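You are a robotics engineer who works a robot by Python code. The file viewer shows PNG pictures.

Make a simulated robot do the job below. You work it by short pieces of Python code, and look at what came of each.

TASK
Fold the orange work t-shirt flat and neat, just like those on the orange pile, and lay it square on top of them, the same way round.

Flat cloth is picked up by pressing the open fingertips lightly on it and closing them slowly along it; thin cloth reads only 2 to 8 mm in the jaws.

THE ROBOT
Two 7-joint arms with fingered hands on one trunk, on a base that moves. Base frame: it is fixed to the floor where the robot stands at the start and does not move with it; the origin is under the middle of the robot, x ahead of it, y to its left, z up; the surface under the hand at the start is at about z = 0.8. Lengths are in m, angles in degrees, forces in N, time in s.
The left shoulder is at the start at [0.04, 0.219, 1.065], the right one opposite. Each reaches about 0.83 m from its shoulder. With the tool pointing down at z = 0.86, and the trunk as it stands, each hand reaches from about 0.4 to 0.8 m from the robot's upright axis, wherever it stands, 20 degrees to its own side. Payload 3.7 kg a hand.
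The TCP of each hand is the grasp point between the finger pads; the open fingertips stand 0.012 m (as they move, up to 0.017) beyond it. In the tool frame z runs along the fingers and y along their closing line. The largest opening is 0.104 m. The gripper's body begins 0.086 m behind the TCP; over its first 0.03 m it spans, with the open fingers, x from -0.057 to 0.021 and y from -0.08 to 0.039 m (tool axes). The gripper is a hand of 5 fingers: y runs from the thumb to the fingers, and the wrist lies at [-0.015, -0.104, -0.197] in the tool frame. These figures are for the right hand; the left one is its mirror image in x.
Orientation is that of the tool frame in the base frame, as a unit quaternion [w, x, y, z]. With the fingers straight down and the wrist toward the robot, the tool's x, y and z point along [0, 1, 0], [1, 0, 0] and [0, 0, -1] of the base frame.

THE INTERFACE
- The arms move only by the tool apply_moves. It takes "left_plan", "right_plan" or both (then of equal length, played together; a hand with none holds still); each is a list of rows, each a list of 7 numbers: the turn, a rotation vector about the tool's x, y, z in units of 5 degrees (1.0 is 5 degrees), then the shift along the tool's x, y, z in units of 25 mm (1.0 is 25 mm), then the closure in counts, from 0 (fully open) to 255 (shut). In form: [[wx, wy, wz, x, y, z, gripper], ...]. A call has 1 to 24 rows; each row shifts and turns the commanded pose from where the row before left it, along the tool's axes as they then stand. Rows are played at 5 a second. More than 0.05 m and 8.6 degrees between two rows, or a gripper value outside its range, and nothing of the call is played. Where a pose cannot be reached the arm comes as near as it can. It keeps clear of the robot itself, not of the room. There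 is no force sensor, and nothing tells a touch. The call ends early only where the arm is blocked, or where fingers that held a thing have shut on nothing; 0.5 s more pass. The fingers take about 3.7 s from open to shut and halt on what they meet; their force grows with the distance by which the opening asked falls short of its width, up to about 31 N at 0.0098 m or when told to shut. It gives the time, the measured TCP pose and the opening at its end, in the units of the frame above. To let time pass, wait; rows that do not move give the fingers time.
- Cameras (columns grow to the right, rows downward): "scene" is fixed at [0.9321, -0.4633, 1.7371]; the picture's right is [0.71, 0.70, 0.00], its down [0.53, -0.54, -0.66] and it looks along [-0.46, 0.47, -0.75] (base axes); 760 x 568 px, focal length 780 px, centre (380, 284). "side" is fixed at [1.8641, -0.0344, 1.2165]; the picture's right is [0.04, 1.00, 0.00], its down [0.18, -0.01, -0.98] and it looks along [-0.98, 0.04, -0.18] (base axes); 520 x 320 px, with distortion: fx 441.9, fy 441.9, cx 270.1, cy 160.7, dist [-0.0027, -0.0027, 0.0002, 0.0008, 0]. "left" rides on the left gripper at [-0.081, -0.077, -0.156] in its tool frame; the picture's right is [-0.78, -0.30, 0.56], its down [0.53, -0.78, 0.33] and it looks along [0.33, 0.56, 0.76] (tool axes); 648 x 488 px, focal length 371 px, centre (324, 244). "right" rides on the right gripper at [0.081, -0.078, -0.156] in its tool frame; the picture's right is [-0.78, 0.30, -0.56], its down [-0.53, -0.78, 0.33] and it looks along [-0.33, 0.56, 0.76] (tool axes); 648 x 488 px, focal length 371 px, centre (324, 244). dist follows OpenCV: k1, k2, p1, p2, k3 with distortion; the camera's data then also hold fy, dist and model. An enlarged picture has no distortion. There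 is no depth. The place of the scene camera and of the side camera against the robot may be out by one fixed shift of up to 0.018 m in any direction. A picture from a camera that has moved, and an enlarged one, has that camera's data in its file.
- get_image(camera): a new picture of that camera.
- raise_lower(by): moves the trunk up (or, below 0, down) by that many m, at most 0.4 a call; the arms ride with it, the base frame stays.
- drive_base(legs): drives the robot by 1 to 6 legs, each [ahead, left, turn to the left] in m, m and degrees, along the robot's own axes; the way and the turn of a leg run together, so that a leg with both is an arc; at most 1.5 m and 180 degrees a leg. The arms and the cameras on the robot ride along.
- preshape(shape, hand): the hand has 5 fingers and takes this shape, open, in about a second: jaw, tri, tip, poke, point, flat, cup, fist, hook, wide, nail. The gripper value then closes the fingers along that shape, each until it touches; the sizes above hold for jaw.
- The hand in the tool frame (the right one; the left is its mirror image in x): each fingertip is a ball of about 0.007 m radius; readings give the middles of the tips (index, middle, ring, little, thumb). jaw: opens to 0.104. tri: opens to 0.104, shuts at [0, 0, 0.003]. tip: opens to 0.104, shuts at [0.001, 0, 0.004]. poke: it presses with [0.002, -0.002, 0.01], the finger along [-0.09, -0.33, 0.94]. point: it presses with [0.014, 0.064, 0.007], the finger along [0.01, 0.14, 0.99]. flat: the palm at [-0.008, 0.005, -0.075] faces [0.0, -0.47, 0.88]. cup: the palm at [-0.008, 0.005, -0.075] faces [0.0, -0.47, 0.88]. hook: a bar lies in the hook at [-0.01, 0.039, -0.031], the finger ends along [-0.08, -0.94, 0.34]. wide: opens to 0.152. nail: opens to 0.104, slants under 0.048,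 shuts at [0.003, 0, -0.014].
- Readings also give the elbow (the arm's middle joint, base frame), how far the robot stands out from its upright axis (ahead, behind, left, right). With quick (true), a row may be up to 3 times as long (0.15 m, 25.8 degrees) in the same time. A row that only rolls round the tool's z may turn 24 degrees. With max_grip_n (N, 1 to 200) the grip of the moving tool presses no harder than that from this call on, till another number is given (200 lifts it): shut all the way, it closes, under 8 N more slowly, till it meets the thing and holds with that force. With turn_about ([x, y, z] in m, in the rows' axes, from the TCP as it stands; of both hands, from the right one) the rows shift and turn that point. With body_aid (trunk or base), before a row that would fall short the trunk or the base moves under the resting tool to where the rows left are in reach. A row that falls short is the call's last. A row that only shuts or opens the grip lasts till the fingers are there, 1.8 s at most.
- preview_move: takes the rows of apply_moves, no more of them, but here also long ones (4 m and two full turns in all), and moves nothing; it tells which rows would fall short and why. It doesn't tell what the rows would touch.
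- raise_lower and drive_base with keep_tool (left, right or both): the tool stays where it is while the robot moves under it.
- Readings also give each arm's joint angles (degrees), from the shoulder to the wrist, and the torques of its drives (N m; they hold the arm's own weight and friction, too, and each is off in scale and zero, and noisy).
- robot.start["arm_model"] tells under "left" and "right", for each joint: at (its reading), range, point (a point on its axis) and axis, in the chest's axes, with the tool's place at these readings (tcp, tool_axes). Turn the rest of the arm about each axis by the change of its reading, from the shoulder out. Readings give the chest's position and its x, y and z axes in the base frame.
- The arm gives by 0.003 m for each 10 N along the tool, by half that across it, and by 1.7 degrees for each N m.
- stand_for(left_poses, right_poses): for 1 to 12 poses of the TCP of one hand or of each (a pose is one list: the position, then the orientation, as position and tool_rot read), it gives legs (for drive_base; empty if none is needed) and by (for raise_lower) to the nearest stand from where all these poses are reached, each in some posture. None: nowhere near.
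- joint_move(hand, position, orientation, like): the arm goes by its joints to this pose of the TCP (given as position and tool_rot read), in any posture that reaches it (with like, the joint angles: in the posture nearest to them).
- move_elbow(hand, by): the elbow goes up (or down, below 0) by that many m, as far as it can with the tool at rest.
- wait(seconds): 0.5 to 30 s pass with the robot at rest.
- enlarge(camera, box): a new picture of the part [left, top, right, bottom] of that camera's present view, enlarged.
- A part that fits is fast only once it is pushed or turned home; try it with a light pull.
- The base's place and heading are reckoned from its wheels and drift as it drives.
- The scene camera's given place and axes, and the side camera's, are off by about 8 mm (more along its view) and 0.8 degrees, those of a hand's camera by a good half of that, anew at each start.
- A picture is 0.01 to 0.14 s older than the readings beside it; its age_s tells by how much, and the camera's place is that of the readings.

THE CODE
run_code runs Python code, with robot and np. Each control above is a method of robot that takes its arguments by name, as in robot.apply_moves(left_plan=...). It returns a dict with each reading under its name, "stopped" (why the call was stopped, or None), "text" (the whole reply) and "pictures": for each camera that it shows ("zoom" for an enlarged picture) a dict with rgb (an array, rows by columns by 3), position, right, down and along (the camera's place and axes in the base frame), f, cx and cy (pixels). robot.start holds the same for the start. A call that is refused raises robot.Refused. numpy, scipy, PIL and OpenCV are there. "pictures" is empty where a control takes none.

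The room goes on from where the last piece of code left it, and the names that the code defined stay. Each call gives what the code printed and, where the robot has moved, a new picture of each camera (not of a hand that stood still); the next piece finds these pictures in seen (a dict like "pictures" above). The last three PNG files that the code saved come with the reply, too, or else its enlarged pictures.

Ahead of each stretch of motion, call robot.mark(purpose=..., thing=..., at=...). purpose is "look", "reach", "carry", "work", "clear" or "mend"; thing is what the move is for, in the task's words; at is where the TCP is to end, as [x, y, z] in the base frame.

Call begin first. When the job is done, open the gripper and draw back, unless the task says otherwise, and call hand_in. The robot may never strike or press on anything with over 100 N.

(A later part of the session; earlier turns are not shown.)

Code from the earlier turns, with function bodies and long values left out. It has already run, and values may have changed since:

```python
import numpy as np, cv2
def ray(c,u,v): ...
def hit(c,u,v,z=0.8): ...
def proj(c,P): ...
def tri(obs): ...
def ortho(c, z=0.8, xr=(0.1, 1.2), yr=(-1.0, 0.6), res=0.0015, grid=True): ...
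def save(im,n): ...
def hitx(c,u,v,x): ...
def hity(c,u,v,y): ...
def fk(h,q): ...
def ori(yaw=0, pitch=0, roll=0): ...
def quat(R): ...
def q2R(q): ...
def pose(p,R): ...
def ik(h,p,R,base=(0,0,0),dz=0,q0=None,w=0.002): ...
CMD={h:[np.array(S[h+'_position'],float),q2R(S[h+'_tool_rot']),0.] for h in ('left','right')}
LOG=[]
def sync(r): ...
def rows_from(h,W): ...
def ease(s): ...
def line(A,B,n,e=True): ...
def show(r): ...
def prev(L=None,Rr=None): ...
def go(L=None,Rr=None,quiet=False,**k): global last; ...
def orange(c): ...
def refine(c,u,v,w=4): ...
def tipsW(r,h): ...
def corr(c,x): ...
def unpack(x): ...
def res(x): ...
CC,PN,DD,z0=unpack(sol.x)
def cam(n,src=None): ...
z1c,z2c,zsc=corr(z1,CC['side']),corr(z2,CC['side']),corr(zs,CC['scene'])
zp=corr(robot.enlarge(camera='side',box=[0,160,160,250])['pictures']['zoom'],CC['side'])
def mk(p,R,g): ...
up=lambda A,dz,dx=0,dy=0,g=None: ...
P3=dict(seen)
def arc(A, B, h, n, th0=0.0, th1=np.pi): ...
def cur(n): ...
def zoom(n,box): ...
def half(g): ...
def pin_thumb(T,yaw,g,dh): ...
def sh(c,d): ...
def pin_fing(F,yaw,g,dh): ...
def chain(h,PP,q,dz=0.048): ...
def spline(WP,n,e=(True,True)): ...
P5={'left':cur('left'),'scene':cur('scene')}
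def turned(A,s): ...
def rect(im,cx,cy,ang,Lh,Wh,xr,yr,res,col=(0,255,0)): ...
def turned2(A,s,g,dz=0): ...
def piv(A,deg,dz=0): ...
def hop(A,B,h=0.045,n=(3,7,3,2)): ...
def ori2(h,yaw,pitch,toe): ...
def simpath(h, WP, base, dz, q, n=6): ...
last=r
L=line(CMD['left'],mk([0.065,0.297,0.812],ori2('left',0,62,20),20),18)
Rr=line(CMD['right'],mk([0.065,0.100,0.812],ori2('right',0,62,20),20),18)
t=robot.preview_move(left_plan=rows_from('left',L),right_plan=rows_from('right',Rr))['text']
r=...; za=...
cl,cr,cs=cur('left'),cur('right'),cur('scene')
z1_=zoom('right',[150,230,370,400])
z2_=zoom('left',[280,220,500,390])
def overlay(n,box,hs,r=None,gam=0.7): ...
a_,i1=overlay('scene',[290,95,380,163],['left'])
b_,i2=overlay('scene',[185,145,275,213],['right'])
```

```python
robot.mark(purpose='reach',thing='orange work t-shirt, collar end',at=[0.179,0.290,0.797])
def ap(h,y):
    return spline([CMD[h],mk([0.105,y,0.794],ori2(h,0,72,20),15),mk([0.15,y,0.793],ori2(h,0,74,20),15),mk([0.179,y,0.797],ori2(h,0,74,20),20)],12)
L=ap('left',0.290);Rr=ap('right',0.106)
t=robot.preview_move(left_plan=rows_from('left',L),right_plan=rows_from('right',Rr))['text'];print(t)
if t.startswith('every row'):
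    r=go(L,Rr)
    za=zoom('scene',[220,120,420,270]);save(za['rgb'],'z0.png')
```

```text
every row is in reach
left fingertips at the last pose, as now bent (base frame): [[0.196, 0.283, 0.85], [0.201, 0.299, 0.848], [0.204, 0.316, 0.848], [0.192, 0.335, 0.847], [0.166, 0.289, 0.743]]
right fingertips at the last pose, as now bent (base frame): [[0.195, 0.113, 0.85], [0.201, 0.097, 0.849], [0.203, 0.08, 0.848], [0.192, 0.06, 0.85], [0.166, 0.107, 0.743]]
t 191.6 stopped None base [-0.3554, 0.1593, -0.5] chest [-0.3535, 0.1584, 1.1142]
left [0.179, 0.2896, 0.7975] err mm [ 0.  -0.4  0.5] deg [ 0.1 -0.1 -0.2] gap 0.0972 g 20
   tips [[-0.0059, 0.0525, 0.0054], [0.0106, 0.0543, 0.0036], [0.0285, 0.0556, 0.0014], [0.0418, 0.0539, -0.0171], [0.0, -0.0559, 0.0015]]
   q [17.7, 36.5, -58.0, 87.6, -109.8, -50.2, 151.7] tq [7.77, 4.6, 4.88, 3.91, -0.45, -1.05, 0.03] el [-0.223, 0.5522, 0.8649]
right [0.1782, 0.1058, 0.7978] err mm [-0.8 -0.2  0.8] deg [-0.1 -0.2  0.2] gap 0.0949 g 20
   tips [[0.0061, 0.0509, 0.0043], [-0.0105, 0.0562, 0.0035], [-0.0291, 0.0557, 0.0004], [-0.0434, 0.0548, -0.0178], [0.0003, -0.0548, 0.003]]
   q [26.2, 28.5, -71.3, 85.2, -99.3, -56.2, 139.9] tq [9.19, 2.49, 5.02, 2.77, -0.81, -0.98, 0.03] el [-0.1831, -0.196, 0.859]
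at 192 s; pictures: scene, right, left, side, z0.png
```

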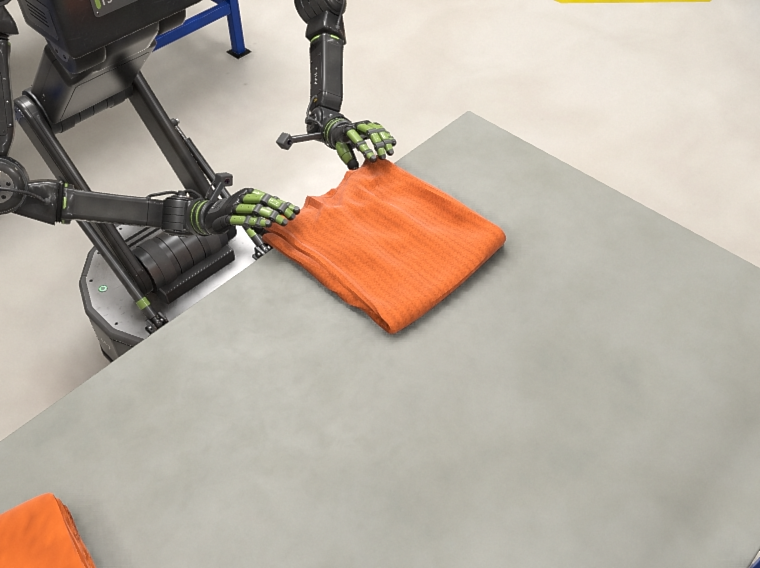

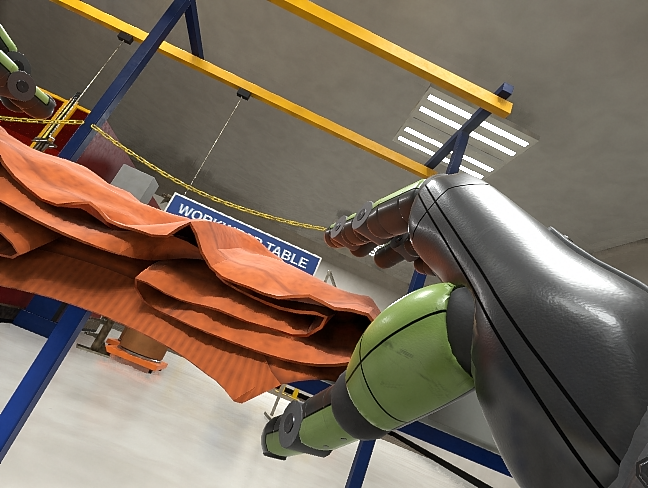

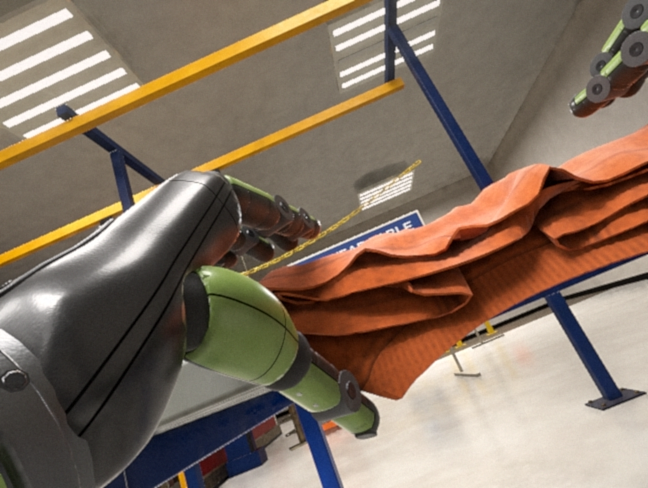

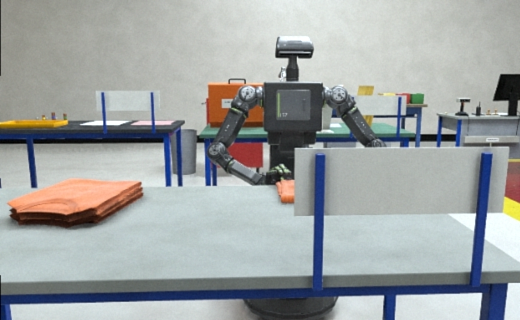

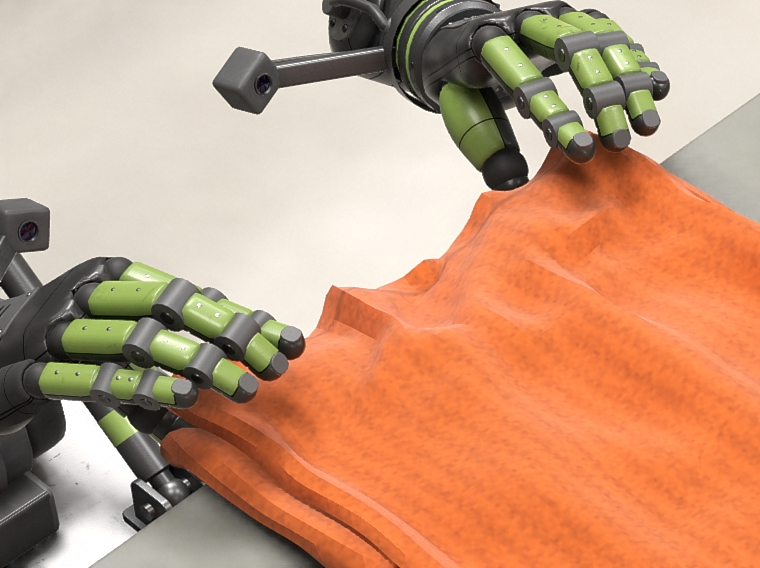

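```python
robot.mark(purpose='reach',thing='orange work t-shirt, collar end',at=[0.179,0.290,0.81])
def cl_(h):
    A=CMD[h];m=up(A,0.012,0.001,g=140);e=up(A,0.013,0.0,g=255)
    return line(A,m,9,False)+line(m,e,9,False)+[e,e]
r=go(cl_('left'),cl_('right'),max_grip_n=12)
za=zoom('scene',[220,120,420,270]);save(za['rgb'],'z0.png')
```

```text
t 197.1 stopped None base [-0.3554, 0.1593, -0.5] chest [-0.3536, 0.1583, 1.1142]
left [0.1794, 0.2895, 0.8104] err mm [ 0.4 -0.5  0.4] deg [ 0.1 -0.2 -0.2] gap 0.0119 g 255
   tips [[-0.0057, 0.012, 0.0042], [0.0107, 0.0133, 0.0046], [0.0278, 0.0094, 0.0011], [0.0432, 0.0091, -0.0127], [-0.0013, -0.0088, 0.001]]
   q [17.6, 37.4, -57.0, 90.3, -108.2, -48.8, 149.7] tq [6.76, 5.12, 3.76, 3.23, -0.33, -0.58, 0.05] el [-0.2241, 0.5559, 0.868]
right [0.1789, 0.1059, 0.8105] err mm [-0.1 -0.1  0.5] deg [-0.1 -0.2  0.2] gap 0.0146 g 255
   tips [[0.0058, 0.0131, 0.0039], [-0.0104, 0.0133, 0.0029], [-0.0284, 0.0106, -0.0001], [-0.0426, 0.0133, -0.0113], [0.0024, -0.0054, -0.0001]]
   q [26.3, 29.3, -70.4, 87.9, -97.7, -55.0, 137.7] tq [8.79, 2.42, 5.05, 2.82, -0.8, -0.89, 0.04] el [-0.1829, -0.201, 0.862]
at 197 s; pictures: scene, right, left, side, z0.png
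```

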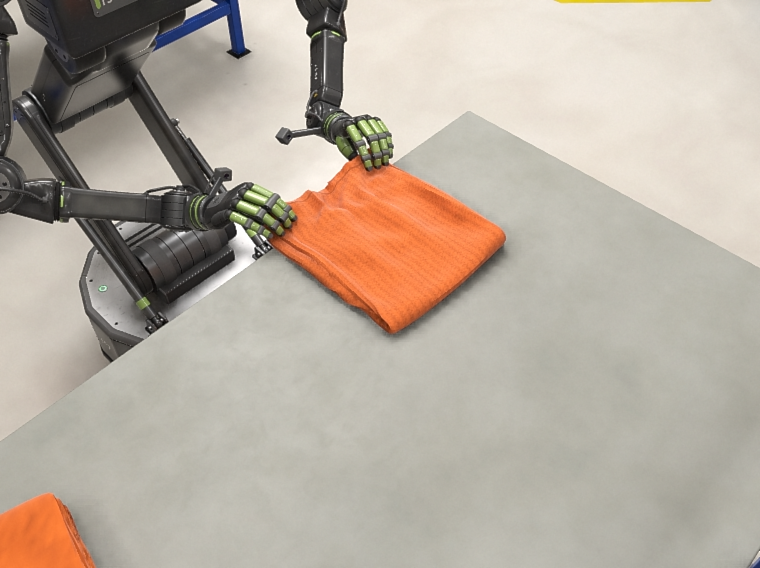

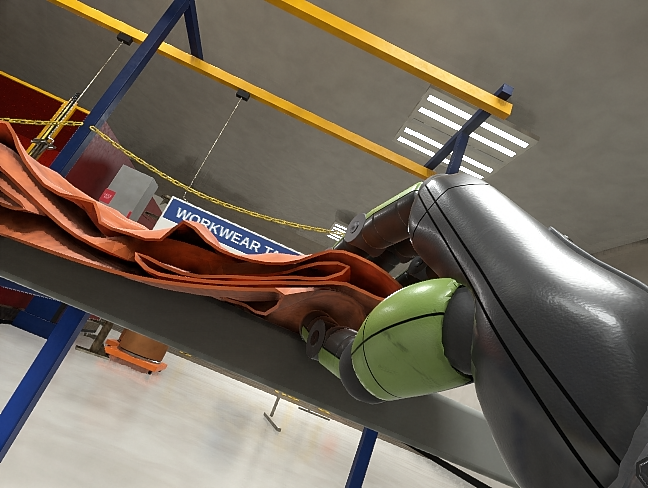

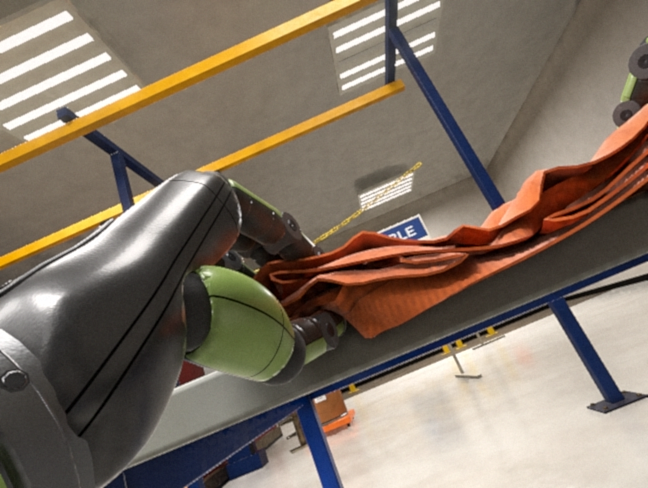

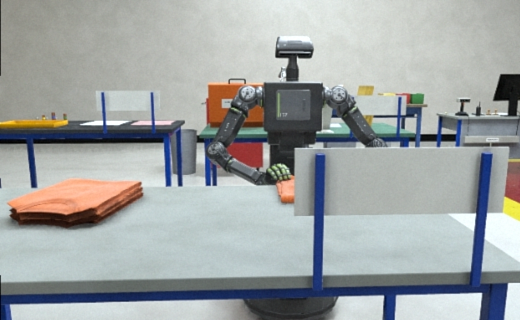

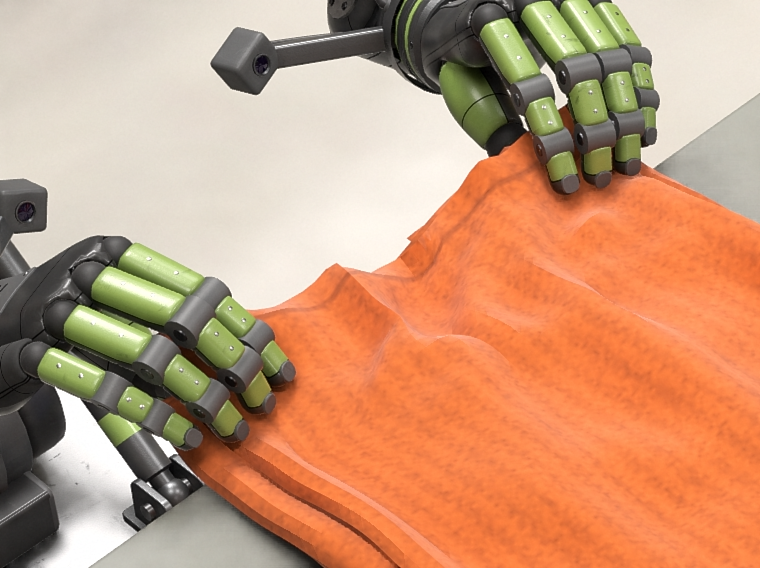

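```python
print([(round(x['t'],1),list(x['pictures'])) for x in LOG if 88<x['t']<105])
def at(t,n): 
    x=min(LOG,key=lambda r:abs(r['t']-t));return corr(x['pictures'][n],CC[n])
def crop(c,box,k):
    im=c['rgb'][box[1]:box[3],box[0]:box[2]];return cv2.resize(im,None,fx=k,fy=k,interpolation=cv2.INTER_CUBIC)
save(crop(P5['left'],(260,10,500,230),4),'z0.png')
save(crop(at(91.7,'left'),(130,0,490,200),3),'z1.png')
save(crop(at(100.2,'left'),(130,0,490,200),3),'z2.png')
```

```text
[(91.7, []), (93.6, []), (96.3, []), (100.2, []), (104.1, [])]
Traceback (most recent call last):
  File "code78", line 8, in <module>
    save(crop(at(91.7,'left'),(130,0,490,200),3),'z1.png')
              ~~^^^^^^^^^^^^^
  File "code78", line 4, in at
    x=min(LOG,key=lambda r:abs(r['t']-t));return corr(x['pictures'][n],CC[n])
                                                      ~~~~~~~~~~~~~^^^
KeyError: 'left'
at 197 s; pictures: z0.png
```

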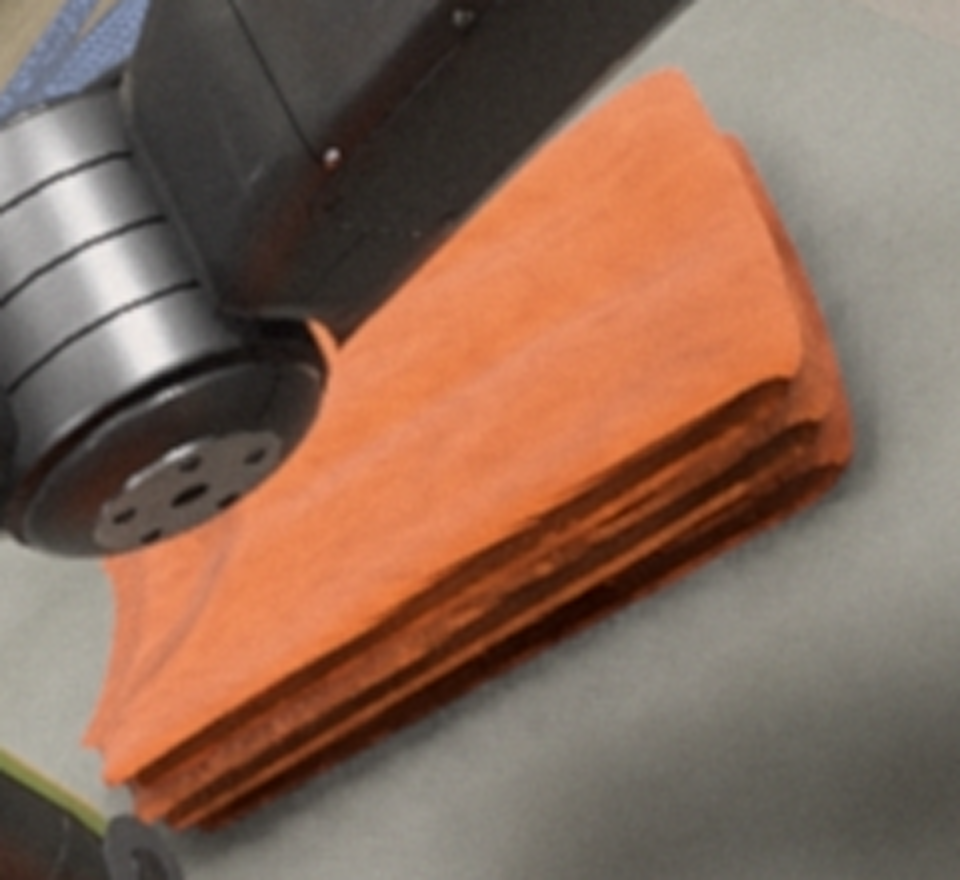

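```python
c5=sh(P5['left'],[-0.005,-0.001,0]);f=lambda u,v:(260+u/4,10+v/4)
PT={}
for nm,a,b in [('neck+',f(84,742),(z1c,805/2,421/2)),('neck-',f(103,560),(z1c,212/2,393/2)),('sh+',f(112,783),(z2c,358/2,392/2)),('fold+',f(790,376),(z2c,905/2,82/2)),('fold-',f(675,68),(z2c,60/2,45/2))]:
    P,e=tri([(c5,*a),b]);PT[nm]=P;print(nm,P.round(4),e)
for z in (0.85,0.855,0.86): print('sh-',hit(z1c,40,142,z).round(4))
c3=corr(P3['right'],CC['right'])
print('sh+ right cam',tri([(c3,557,146),(z2c,358/2,392/2)]))
xr,yr,rs=(0.22,0.78),(-0.85,-0.33),0.0008
save(np.hstack([ortho(c5,z=0.853,xr=xr,yr=yr,res=rs),ortho(zp,z=0.853,xr=xr,yr=yr,res=rs)]),'o1.png')
```

```text
neck+ [ 0.6738 -0.5437  0.8396] [array([0.5, 0.7]), array([-2. , -3.2])]
neck- [ 0.6478 -0.6875  0.84  ] [array([0.5, 0.7]), array([-1.7, -3.4])]
sh+ [ 0.6497 -0.4737  0.853 ] [array([0.8, 1.2]), array([-3. , -4.4])]
fold+ [ 0.3506 -0.4213  0.8516] [array([-0.6, -0.9]), array([1.5, 2. ])]
fold- [ 0.2926 -0.6806  0.85  ] [array([-0.9, -1.5]), array([2.4, 4.6])]
sh- [ 0.5958 -0.7431  0.85  ]
sh- [ 0.6136 -0.733   0.855 ]
sh- [ 0.6313 -0.7229  0.86  ]
sh+ right cam (array([ 0.65431527, -0.47056778,  0.85195081]), [array([0.6, 0. ]), array([0.6, 0.7])])
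at 197 s; pictures: o1.png
```

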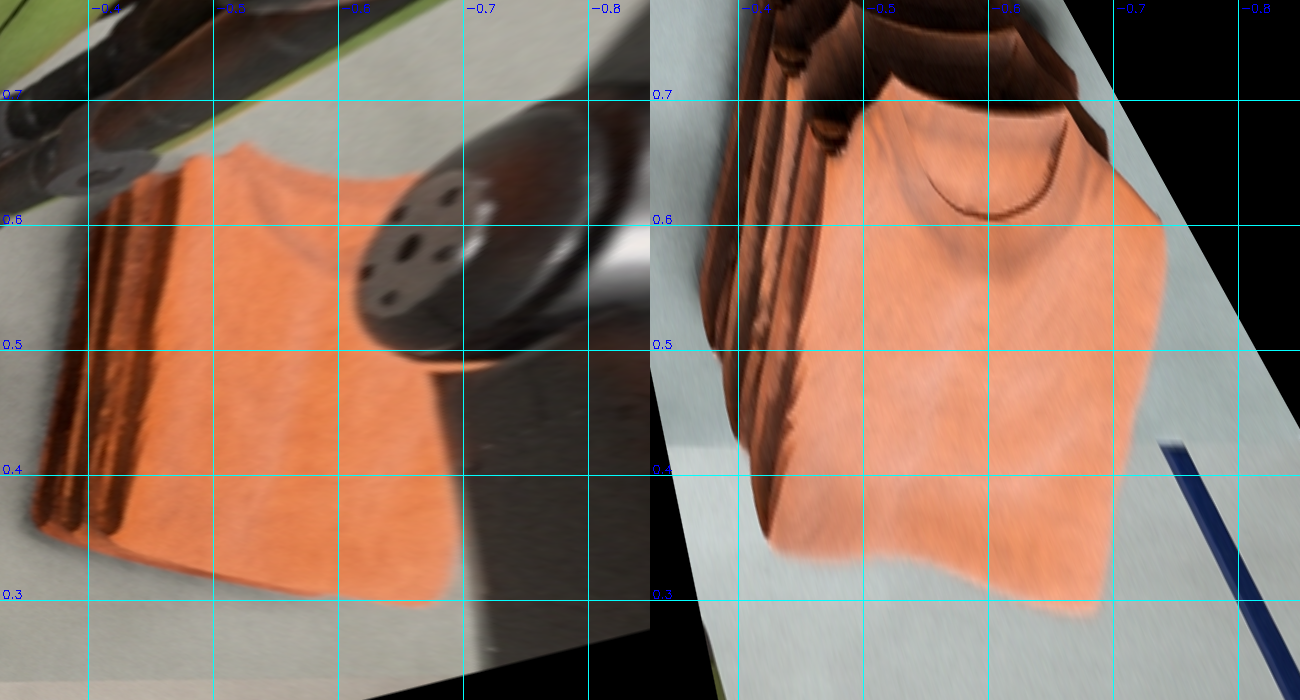

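```python
robot.mark(purpose='carry',thing='orange work t-shirt, folded',at=[0.11,0.292,1.17])
def lift(h,y):
    return spline([CMD[h],mk([0.183,y,0.87],ori2(h,0,62,20),255),mk([0.203,y,0.97],ori2(h,0,42,20),255),mk([0.22,y,1.07],ori2(h,0,26,20),255),mk([0.215,y,1.13],ori2(h,0,20,20),255)],24)
L=lift('left',0.2915);Rr=lift('right',0.1045)
t=robot.preview_move(left_plan=rows_from('left',L),right_plan=rows_from('right',Rr))['text'];print(t)
if t.startswith('every row'):
    r=go(L,Rr)
    za=zoom('scene',[200,20,520,260]);save(za['rgb'],'z0.png')
```

```text
every row is in reach
left fingertips at the last pose, as now bent (base frame): [[0.226, 0.284, 1.133], [0.229, 0.3, 1.128], [0.228, 0.317, 1.124], [0.223, 0.336, 1.13], [0.206, 0.29, 1.127]]
right fingertips at the last pose, as now bent (base frame): [[0.228, 0.111, 1.134], [0.23, 0.095, 1.129], [0.228, 0.078, 1.125], [0.227, 0.06, 1.132], [0.209, 0.106, 1.13]]
t 202.6 stopped None base [-0.3554, 0.1593, -0.5] chest [-0.3521, 0.1584, 1.1131]
left [0.2148, 0.2918, 1.1299] err mm [-0.2  0.3 -0.1] deg [ 0.  -0.2 -0.3] gap 0.0082 g 255
   tips [[-0.0061, 0.0116, 0.0043], [0.0105, 0.0104, 0.0044], [0.0281, 0.0061, 0.0004], [0.0425, 0.0072, -0.0124], [-0.001, -0.0098, 0.0025]]
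   q [84.5, 43.8, -52.7, 107.0, 56.9, -76.0, 59.5] tq [13.61, 0.05, 7.24, -0.73, -0.75, 0.9, -0.04] el [-0.073, 0.5841, 1.103]
right [0.2143, 0.1049, 1.1306] err mm [-0.7  0.4  0.6] deg [-0.1 -0.4  0.1] gap 0.0122 g 255
   tips [[0.0056, 0.0123, 0.0041], [-0.0108, 0.0139, 0.0036], [-0.0282, 0.0088, 0.0012], [-0.0419, 0.0114, -0.012], [0.002, -0.0061, 0.0012]]
   q [83.2, 28.6, -51.2, 104.7, 46.4, -84.1, 64.2] tq [13.92, 0.11, 7.71, -0.3, -1.09, 1.16, -0.02] el [-0.031, -0.2009, 1.0921]
at 203 s; pictures: scene, right, left, side, z0.png
```

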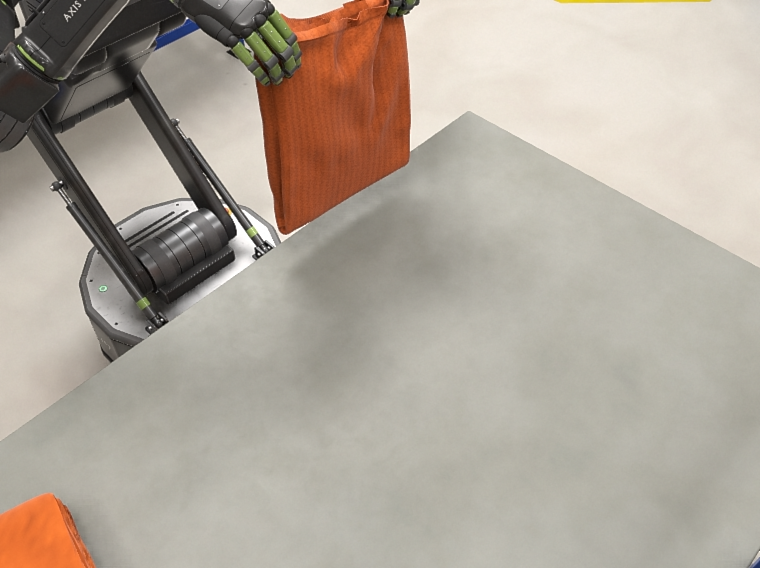

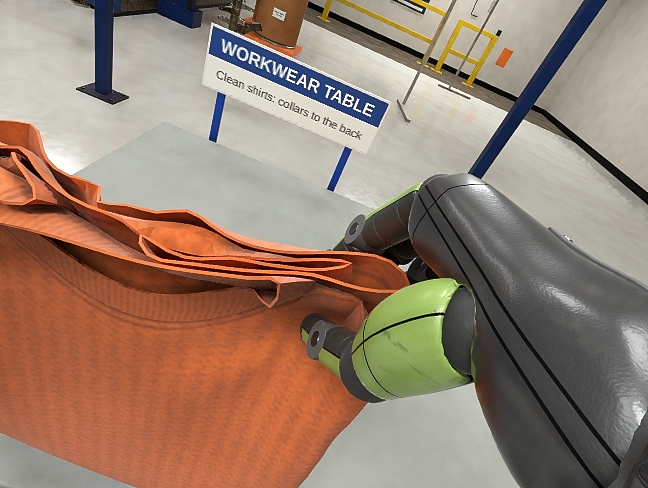

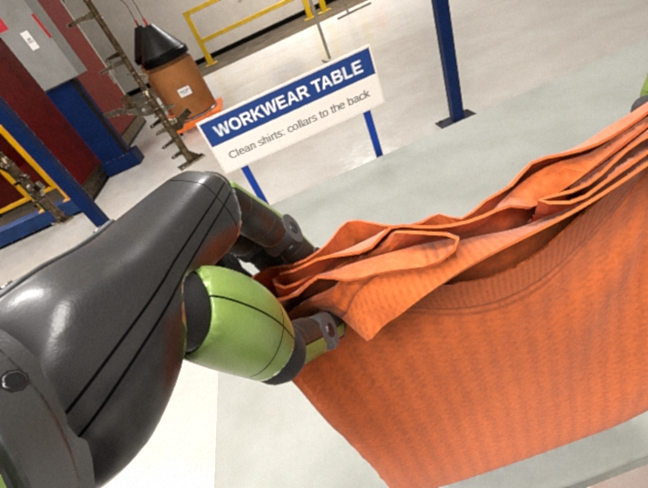

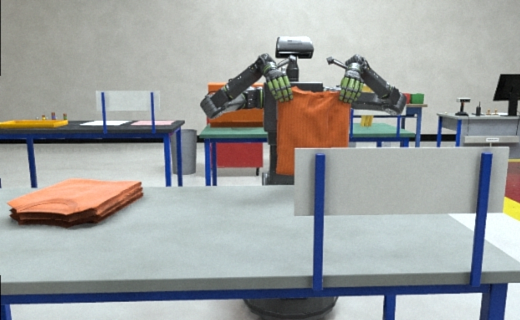

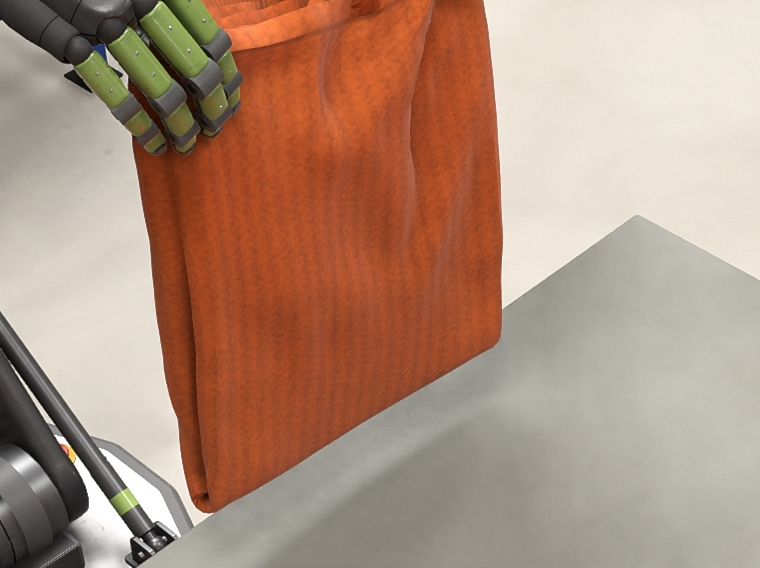

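```python
PS=np.array([0.313,-0.5515,0]);PA=-10.1
ps=np.array([np.cos(np.radians(PA)),np.sin(np.radians(PA)),0]);pt=np.array([-ps[1],ps[0],0])
robot.mark(purpose='carry',thing='orange work t-shirt, to the orange pile',at=[float(v) for v in PS-0.04*ps+0.0935*pt+[0,0,1.165]])
L=line(CMD['left'],mk([0.106,0.2490,1.165],ori2('left',-0.5,12,20),255),10)
Rr=line(CMD['right'],mk([0.104,0.0620,1.165],ori2('right',-0.5,12,20),255),10)
t=robot.preview_move(left_plan=rows_from('left',L),right_plan=rows_from('right',Rr))['text'];print(t)
def leg_to(x,y,hd):
    bx,by,bh=last['robot x, y, heading'];a=np.radians(bh);th=np.radians(hd-bh)
    d=np.array([[np.cos(a),np.sin(a)],[-np.sin(a),np.cos(a)]])@[x-bx,y-by]
    Vm=np.eye(2) if abs(th)<1e-4 else np.array([[np.sin(th),-(1-np.cos(th))],[1-np.cos(th),np.sin(th)]])/th
    v=np.linalg.solve(Vm,d);return [float(v[0]),float(v[1]),float(hd-bh)]
if t.startswith('every row'):
    r=go(L,Rr,quiet=True)
    B=PS-0.505*ps;lg=leg_to(B[0],B[1],PA);print(B,lg)
    r=robot.drive_base(legs=[lg]);sync(r);last=r;show(r)
```

```text
every row is in reach
left fingertips at the last pose, as now bent (base frame): [[0.117, 0.242, 1.166], [0.117, 0.258, 1.16], [0.114, 0.275, 1.157], [0.114, 0.294, 1.163], [0.096, 0.248, 1.161]]
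right fingertips at the last pose, as now bent (base frame): [[0.116, 0.069, 1.166], [0.118, 0.053, 1.161], [0.114, 0.036, 1.157], [0.114, 0.018, 1.165], [0.097, 0.063, 1.163]]
[-0.18417411 -0.4629398   0.        ] [0.2282373905575481, -0.6044701232318164, -9.6]
t 209.6 stopped None base [-0.1808, -0.4662, -8.8] chest [-0.1782, -0.4679, 1.1132]
left [0.289, -0.4461, 1.165] err mm [0. 0. 0.] deg [0. 0. 0.] gap 0.0082 g 255
   tips [[-0.0061, 0.0116, 0.0043], [0.0105, 0.0104, 0.0044], [0.0281, 0.0061, 0.0004], [0.0425, 0.0072, -0.0124], [-0.001, -0.0098, 0.0025]]
   q [94.5, 39.8, -50.2, 117.8, 69.4, -95.3, 74.4] tq [11.95, -0.51, 5.62, -1.85, -0.86, 0.7, 0.15] el [0.1699, -0.1058, 1.1461]
right [0.2583, -0.6306, 1.1647] err mm [0. 0. 0.] deg [0. 0. 0.] gap 0.0122 g 255
   tips [[0.0056, 0.0132, 0.0033], [-0.011, 0.0133, 0.004], [-0.0282, 0.0088, 0.0012], [-0.0419, 0.0114, -0.012], [0.002, -0.0061, 0.0012]]
   q [90.5, 36.9, -44.6, 118.5, 66.3, -100.5, 73.5] tq [12.11, -0.24, 6.6, -1.47, -0.94, 0.93, 0.04] el [0.0569, -0.9071, 1.1299]
at 210 s; pictures: scene, right, left, side
```

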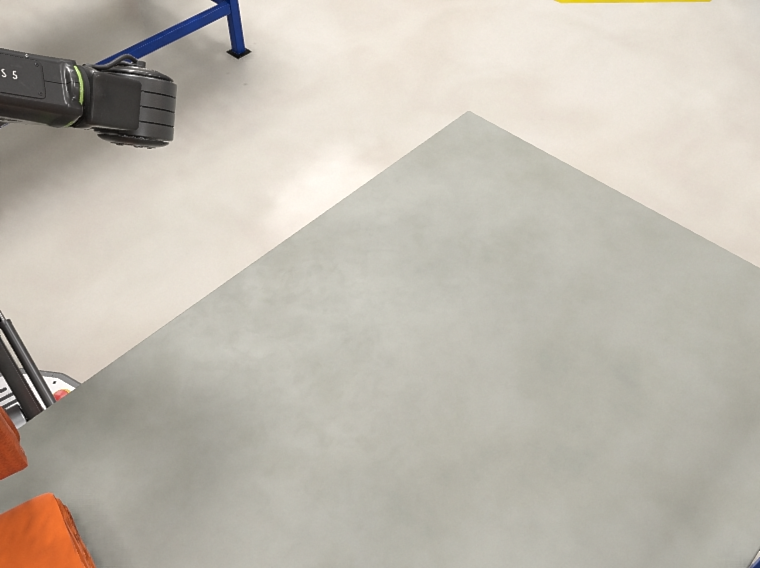

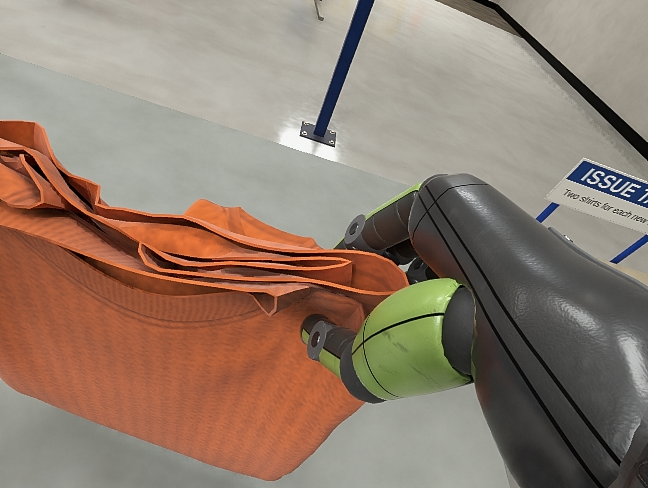

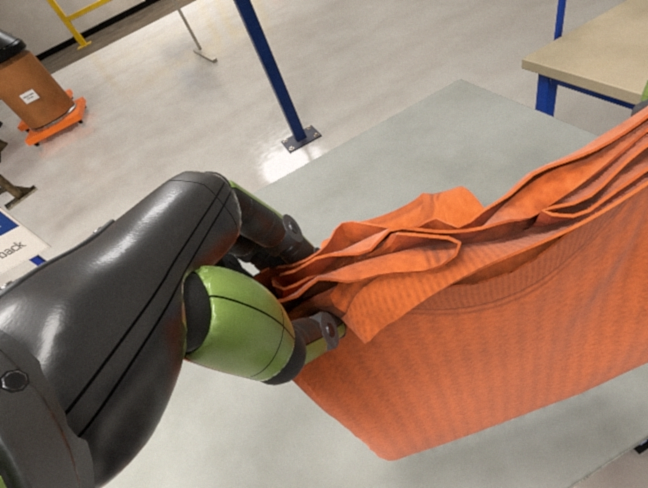

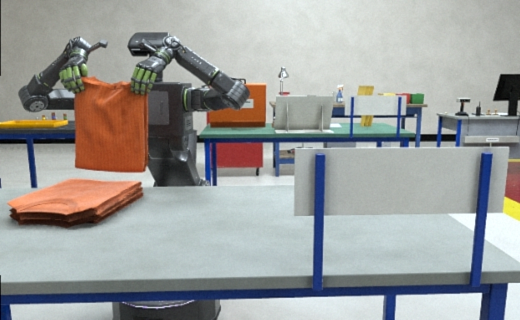

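```python
cl,cr,cs,cd=cur('left'),cur('right'),cur('scene'),cur('side')
zr=zoom('right',[170,180,340,270]);zl=zoom('left',[340,165,510,255])
PT['sh+']=np.array([0.652,-0.472,0.8525]);PT['sh-']=np.array([0.603,-0.739,0.852])
ims=[]
for z in (zl,zr):
    im=z['rgb'].copy()
    for k in ('sh+','sh-','neck+','neck-'):
        u,v=proj(z,PT[k]);cv2.circle(im,(int(u),int(v)),3,(0,255,255),-1);print(k,round(u),round(v))
    ims.append(im)
save(np.hstack(ims),'z0.png')
a_,i1=overlay('side',[50,50,170,124],['left','right'])
b_=zoom('side',[50,140,170,214]);save(cv2.resize(np.vstack([i1,b_['rgb']]),None,fx=1.7,fy=1.7,interpolation=cv2.INTER_CUBIC),'z1.png')
c_=zoom('scene',[0,400,170,528]);save(c_['rgb'],'z2.png')
```

```text
sh+ -91 389
sh- 453 168
neck+ 28 308
neck- 306 193
sh+ 118 142
sh- 652 379
neck+ 277 178
neck- 550 299
at 212 s; pictures: z0.png, z1.png, z2.png
```

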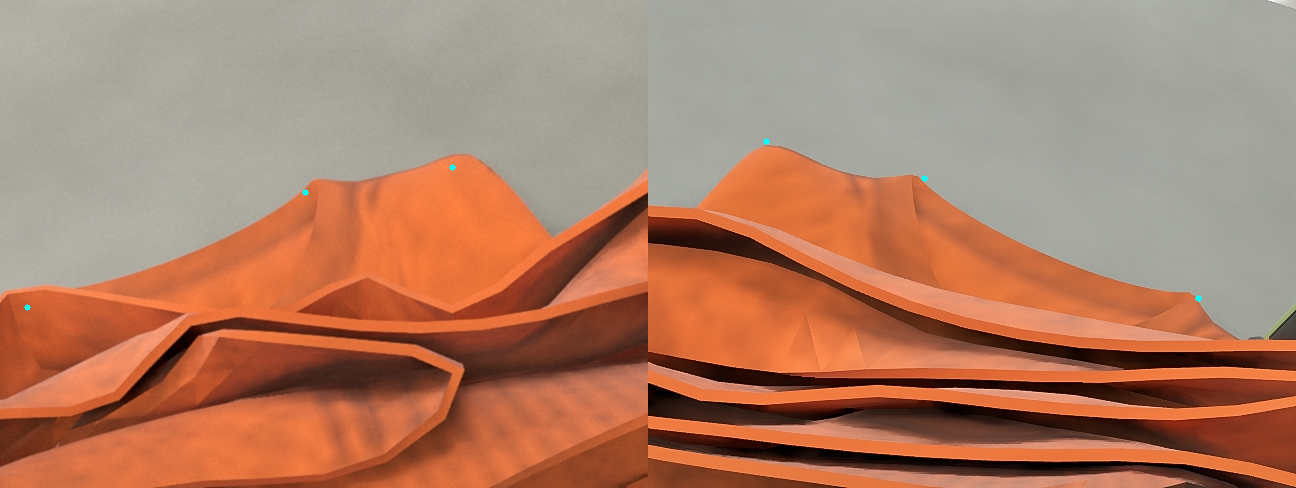

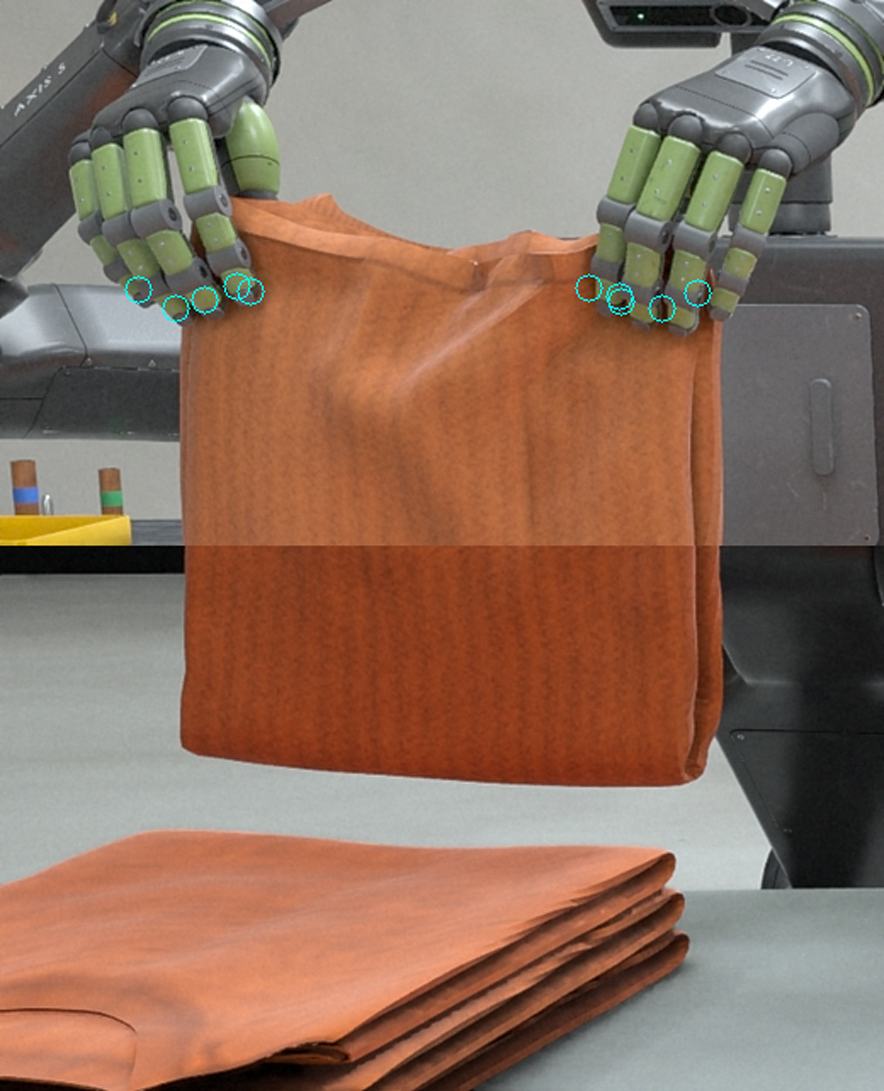

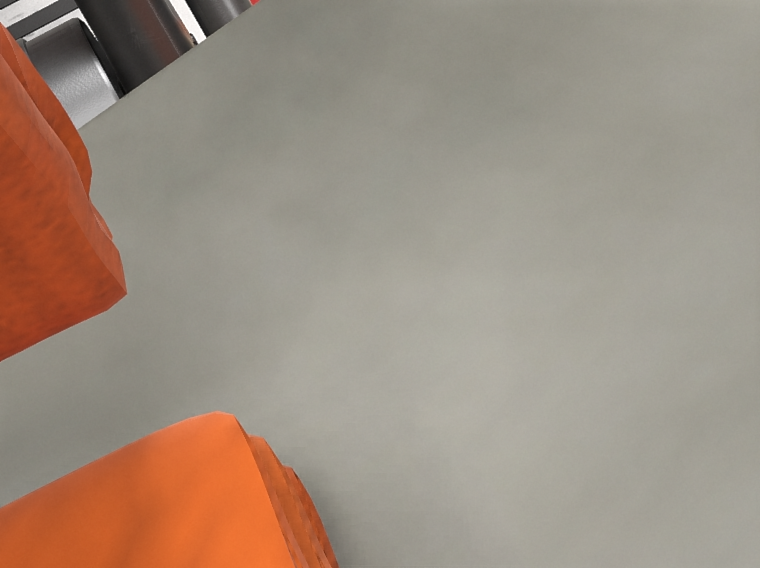

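```python
def st(P): P=np.array(P);return np.array([(P-PS)@ps,(P-PS)@pt,P[2]]).round(4)
A,e=tri([(c_,125,293),(b_,700/1.7,(776-545)/1.7)]);print('corner+',A.round(4),st(A),e)
A2,e=tri([(cl,392,460),(b_,700/1.7,(776-545)/1.7)]);print('corner+ (left cam)',st(A2),e)
B,e=tri([(cr,272,480),(b_,186/1.7,(750-545)/1.7)]);print('corner-',B.round(4),st(B),e)
print('corner+ (hand cams)',st(tri([(cl,392,460),(cr,6,383)])[0]))
for k in PT: print(k,st(PT[k]))
for h in ('left','right'): print(h,st(CMD[h][0]))
print('pile by hand cams',[st(hit(zl,316,180,0.84)),st(hit(zl,466,154,0.852)),st(hit(zr,118,146,0.8525)),st(hit(zr,268,176,0.84)),st(hit(zr,542,293,0.84))])
# edges of the hanging package in the side view
def hits(c,u,v,s):
    d=ray(c,u,v);p=np.array(c['position']);return p+d*(s-(p-PS)@ps)/(d@ps)
for nm,u,v,s in [('R low',182,735,-0.04),('R mid',184,600,-0.04),('L low front',722,690,-0.05),('L low back',692,690,-0.025)]:
    print(nm,st(hits(b_,u/1.7,(v-545)/1.7,s)))
```

```text
corner+ [ 0.3173 -0.4194  0.8807] [-0.0189  0.1308  0.8807] [array([ 11.7, -16.6]), array([-6.1,  1.7])]
corner+ (left cam) [-0.0454  0.1234  0.8764] [array([-0.6,  0.6]), array([-1.1, -0. ])]
corner- [ 0.2472 -0.6766  0.8819] [-0.0429 -0.1347  0.8819] [array([ 5. , -1.3]), array([6.7, 0.9])]
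corner+ (hand cams) [-0.0682  0.1136  0.9562]
neck+ [0.3539 0.071  0.8396]
neck- [ 0.3535 -0.0752  0.84  ]
sh+ [0.3198 0.1377 0.8525]
fold+ [0.0142 0.1348 0.8516]
fold- [ 0.0026 -0.1306  0.85  ]
sh- [ 0.3184 -0.1337  0.852 ]
left [-0.0421  0.0996  1.165 ]
right [-0.04   -0.0875  1.1647]
pile by hand cams [array([ 0.359 , -0.0829,  0.84  ]), array([ 0.3235, -0.1428,  0.852 ]), array([0.3173, 0.1365, 0.8525]), array([0.3525, 0.075 , 0.84  ]), array([ 0.3548, -0.0702,  0.84  ])]
R low [-0.04   -0.1403  0.8908]
R mid [-0.04   -0.1333  0.9581]
L low front [-0.05    0.1358  0.9182]
L low back [-0.025   0.1317  0.9227]
at 212 s; pictures: none, as the robot has not moved
```

```python
def W(h,s,z,pitch,tm=0.0,g=255,hw=0.0935,toe=20):
    return mk(PS+s*ps+(tm+(hw if h=='left' else -hw))*pt+[0,0,z],ori2(h,PA,pitch,toe),g)
robot.mark(purpose='carry',thing='orange work t-shirt, lay it on the orange pile',at=[float(v) for v in W('left',0.283,0.89,0)[0]])
def lay1(h): return spline([CMD[h],W(h,-0.028,1.142,10,0.005),W(h,0.0,1.128,7,0.004),W(h,0.05,1.098,2,0.003),W(h,0.12,1.042,-7,0.001)],18)
L,Rr=lay1('left'),lay1('right')
t=robot.preview_move(left_plan=rows_from('left',L),right_plan=rows_from('right',Rr))['text'];print(t)
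if t.startswith('every row'):
    r=go(L,Rr)
    b_=zoom('side',[0,100,200,230]);save(cv2.resize(b_['rgb'],None,fx=2,fy=2,interpolation=cv2.INTER_CUBIC),'z1.png')
    c_=zoom('scene',[0,440,170,568]);save(c_['rgb'],'z2.png')
```

```text
every row is in reach
left fingertips at the last pose, as now bent (base frame): [[0.457, -0.488, 1.039], [0.458, -0.472, 1.033], [0.457, -0.454, 1.032], [0.462, -0.436, 1.038], [0.437, -0.479, 1.042]]
right fingertips at the last pose, as now bent (base frame): [[0.429, -0.659, 1.04], [0.425, -0.674, 1.033], [0.418, -0.69, 1.031], [0.418, -0.708, 1.038], [0.409, -0.661, 1.042]]
t 215.7 stopped None base [-0.1808, -0.4662, -8.8] chest [-0.1768, -0.4677, 1.1131]
left [0.4475, -0.4796, 1.042] err mm [-0.2 -0.1  0. ] deg [-0.2 -0.1 -0.1] gap 0.0078 g 255
   tips [[-0.0061, 0.0116, 0.0043], [0.0105, 0.0104, 0.0044], [0.0281, 0.0061, 0.0004], [0.0425, 0.0072, -0.0124], [-0.001, -0.0098, 0.0025]]
   q [86.0, 24.3, -57.7, 72.6, 67.9, -83.2, 48.7] tq [16.62, 0.31, 6.64, 1.44, -0.36, 0.87, 0.02] el [0.202, -0.188, 1.1029]
right [0.4151, -0.6631, 1.0416] err mm [ 0.2  0.5 -0.4] deg [-0.   0.1  0.1] gap 0.0099 g 255
   tips [[0.0059, 0.0122, 0.0044], [-0.0111, 0.012, 0.0028], [-0.0285, 0.0085, -0.0006], [-0.0423, 0.0089, -0.0126], [0.0, -0.0068, 0.0021]]
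   q [82.8, 25.5, -52.2, 75.4, 63.7, -87.2, 49.6] tq [15.81, 1.58, 6.97, 1.07, -0.42, 1.05, 0.04] el [0.096, -0.8551, 1.089]
at 216 s; pictures: scene, right, left, side, z1.png, z2.png
```

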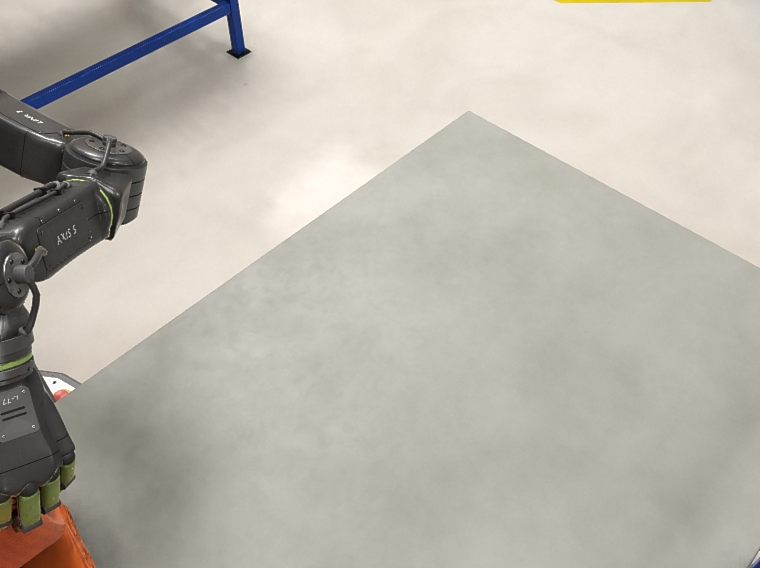

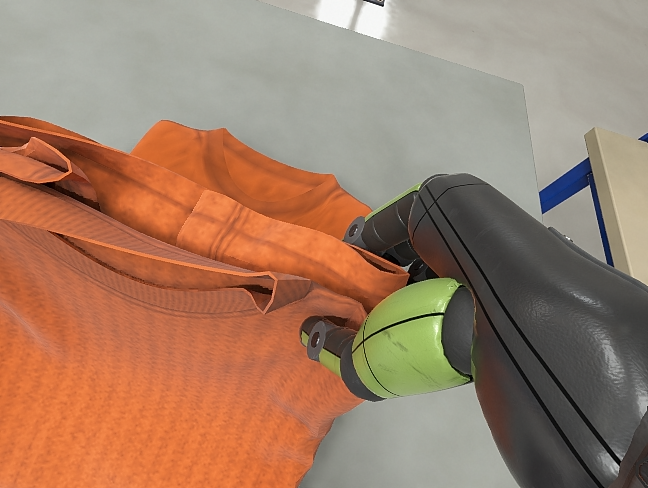

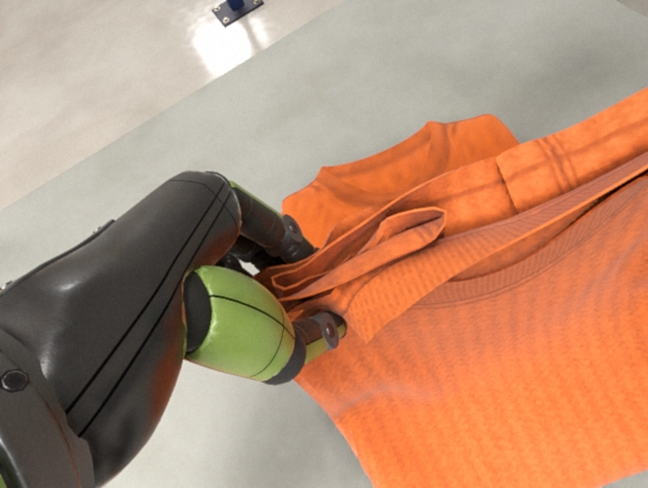

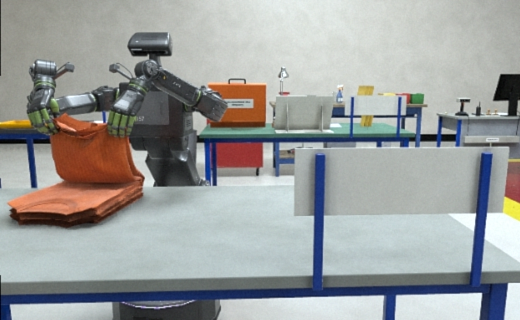

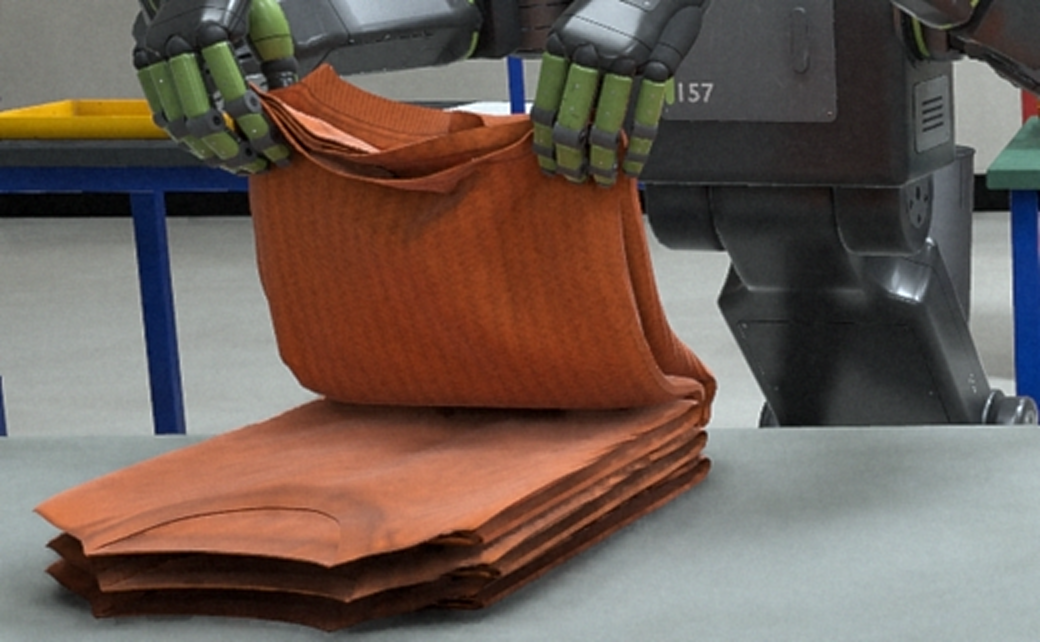

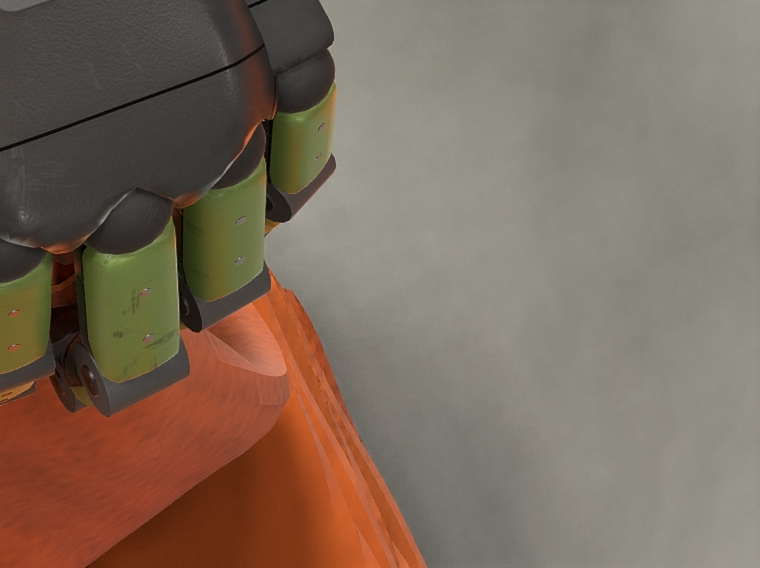

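```python
def path(h,n=16):
    A=tuple(CMD[h])
    return spline([A,W(h,0.15,1.01,-12),W(h,0.23,0.93,-22),W(h,0.283,0.888,-25,tm=-0.001)],n)
print(robot.preview_move(left_plan=rows_from('left',path('left')),right_plan=rows_from('right',path('right')))['text'])
z=zoom('side',[0,60,220,230]);save(z['rgb'],'a.png')
z=zoom('scene',[0,300,300,568]);save(z['rgb'],'b.png')
```

```text
left hand would fall short: row 8, 9, 10, 11, 12, 13, 14, 15, 16 (row 8: the arm is stretched; short by 0.005 m and 0.0 degrees; no clear posture reaches the last pose from here; it does with the base 0.2 m ahead and 0.0 to the left; with body_aid the robot looks for a place from which the rows are in reach)
right hand would fall short: row 9, 10, 11, 12, 13, 14, 15, 16 (row 9: the arm is stretched; short by 0.012 m and 1.0 degrees; no clear posture reaches the last pose from here; it does with the base 0.2 m ahead and 0.0 to the left; with body_aid the robot looks for a place from which the rows are in reach)
left fingertips at the last pose, as now bent (base frame): [[0.616, -0.518, 0.882], [0.615, -0.502, 0.877], [0.614, -0.484, 0.877], [0.62, -0.466, 0.882], [0.598, -0.509, 0.891]]
right fingertips at the last pose, as now bent (base frame): [[0.586, -0.689, 0.882], [0.581, -0.704, 0.878], [0.574, -0.72, 0.877], [0.574, -0.738, 0.882], [0.568, -0.692, 0.89]]
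at 216 s; pictures: scene, side, a.png, b.png
```

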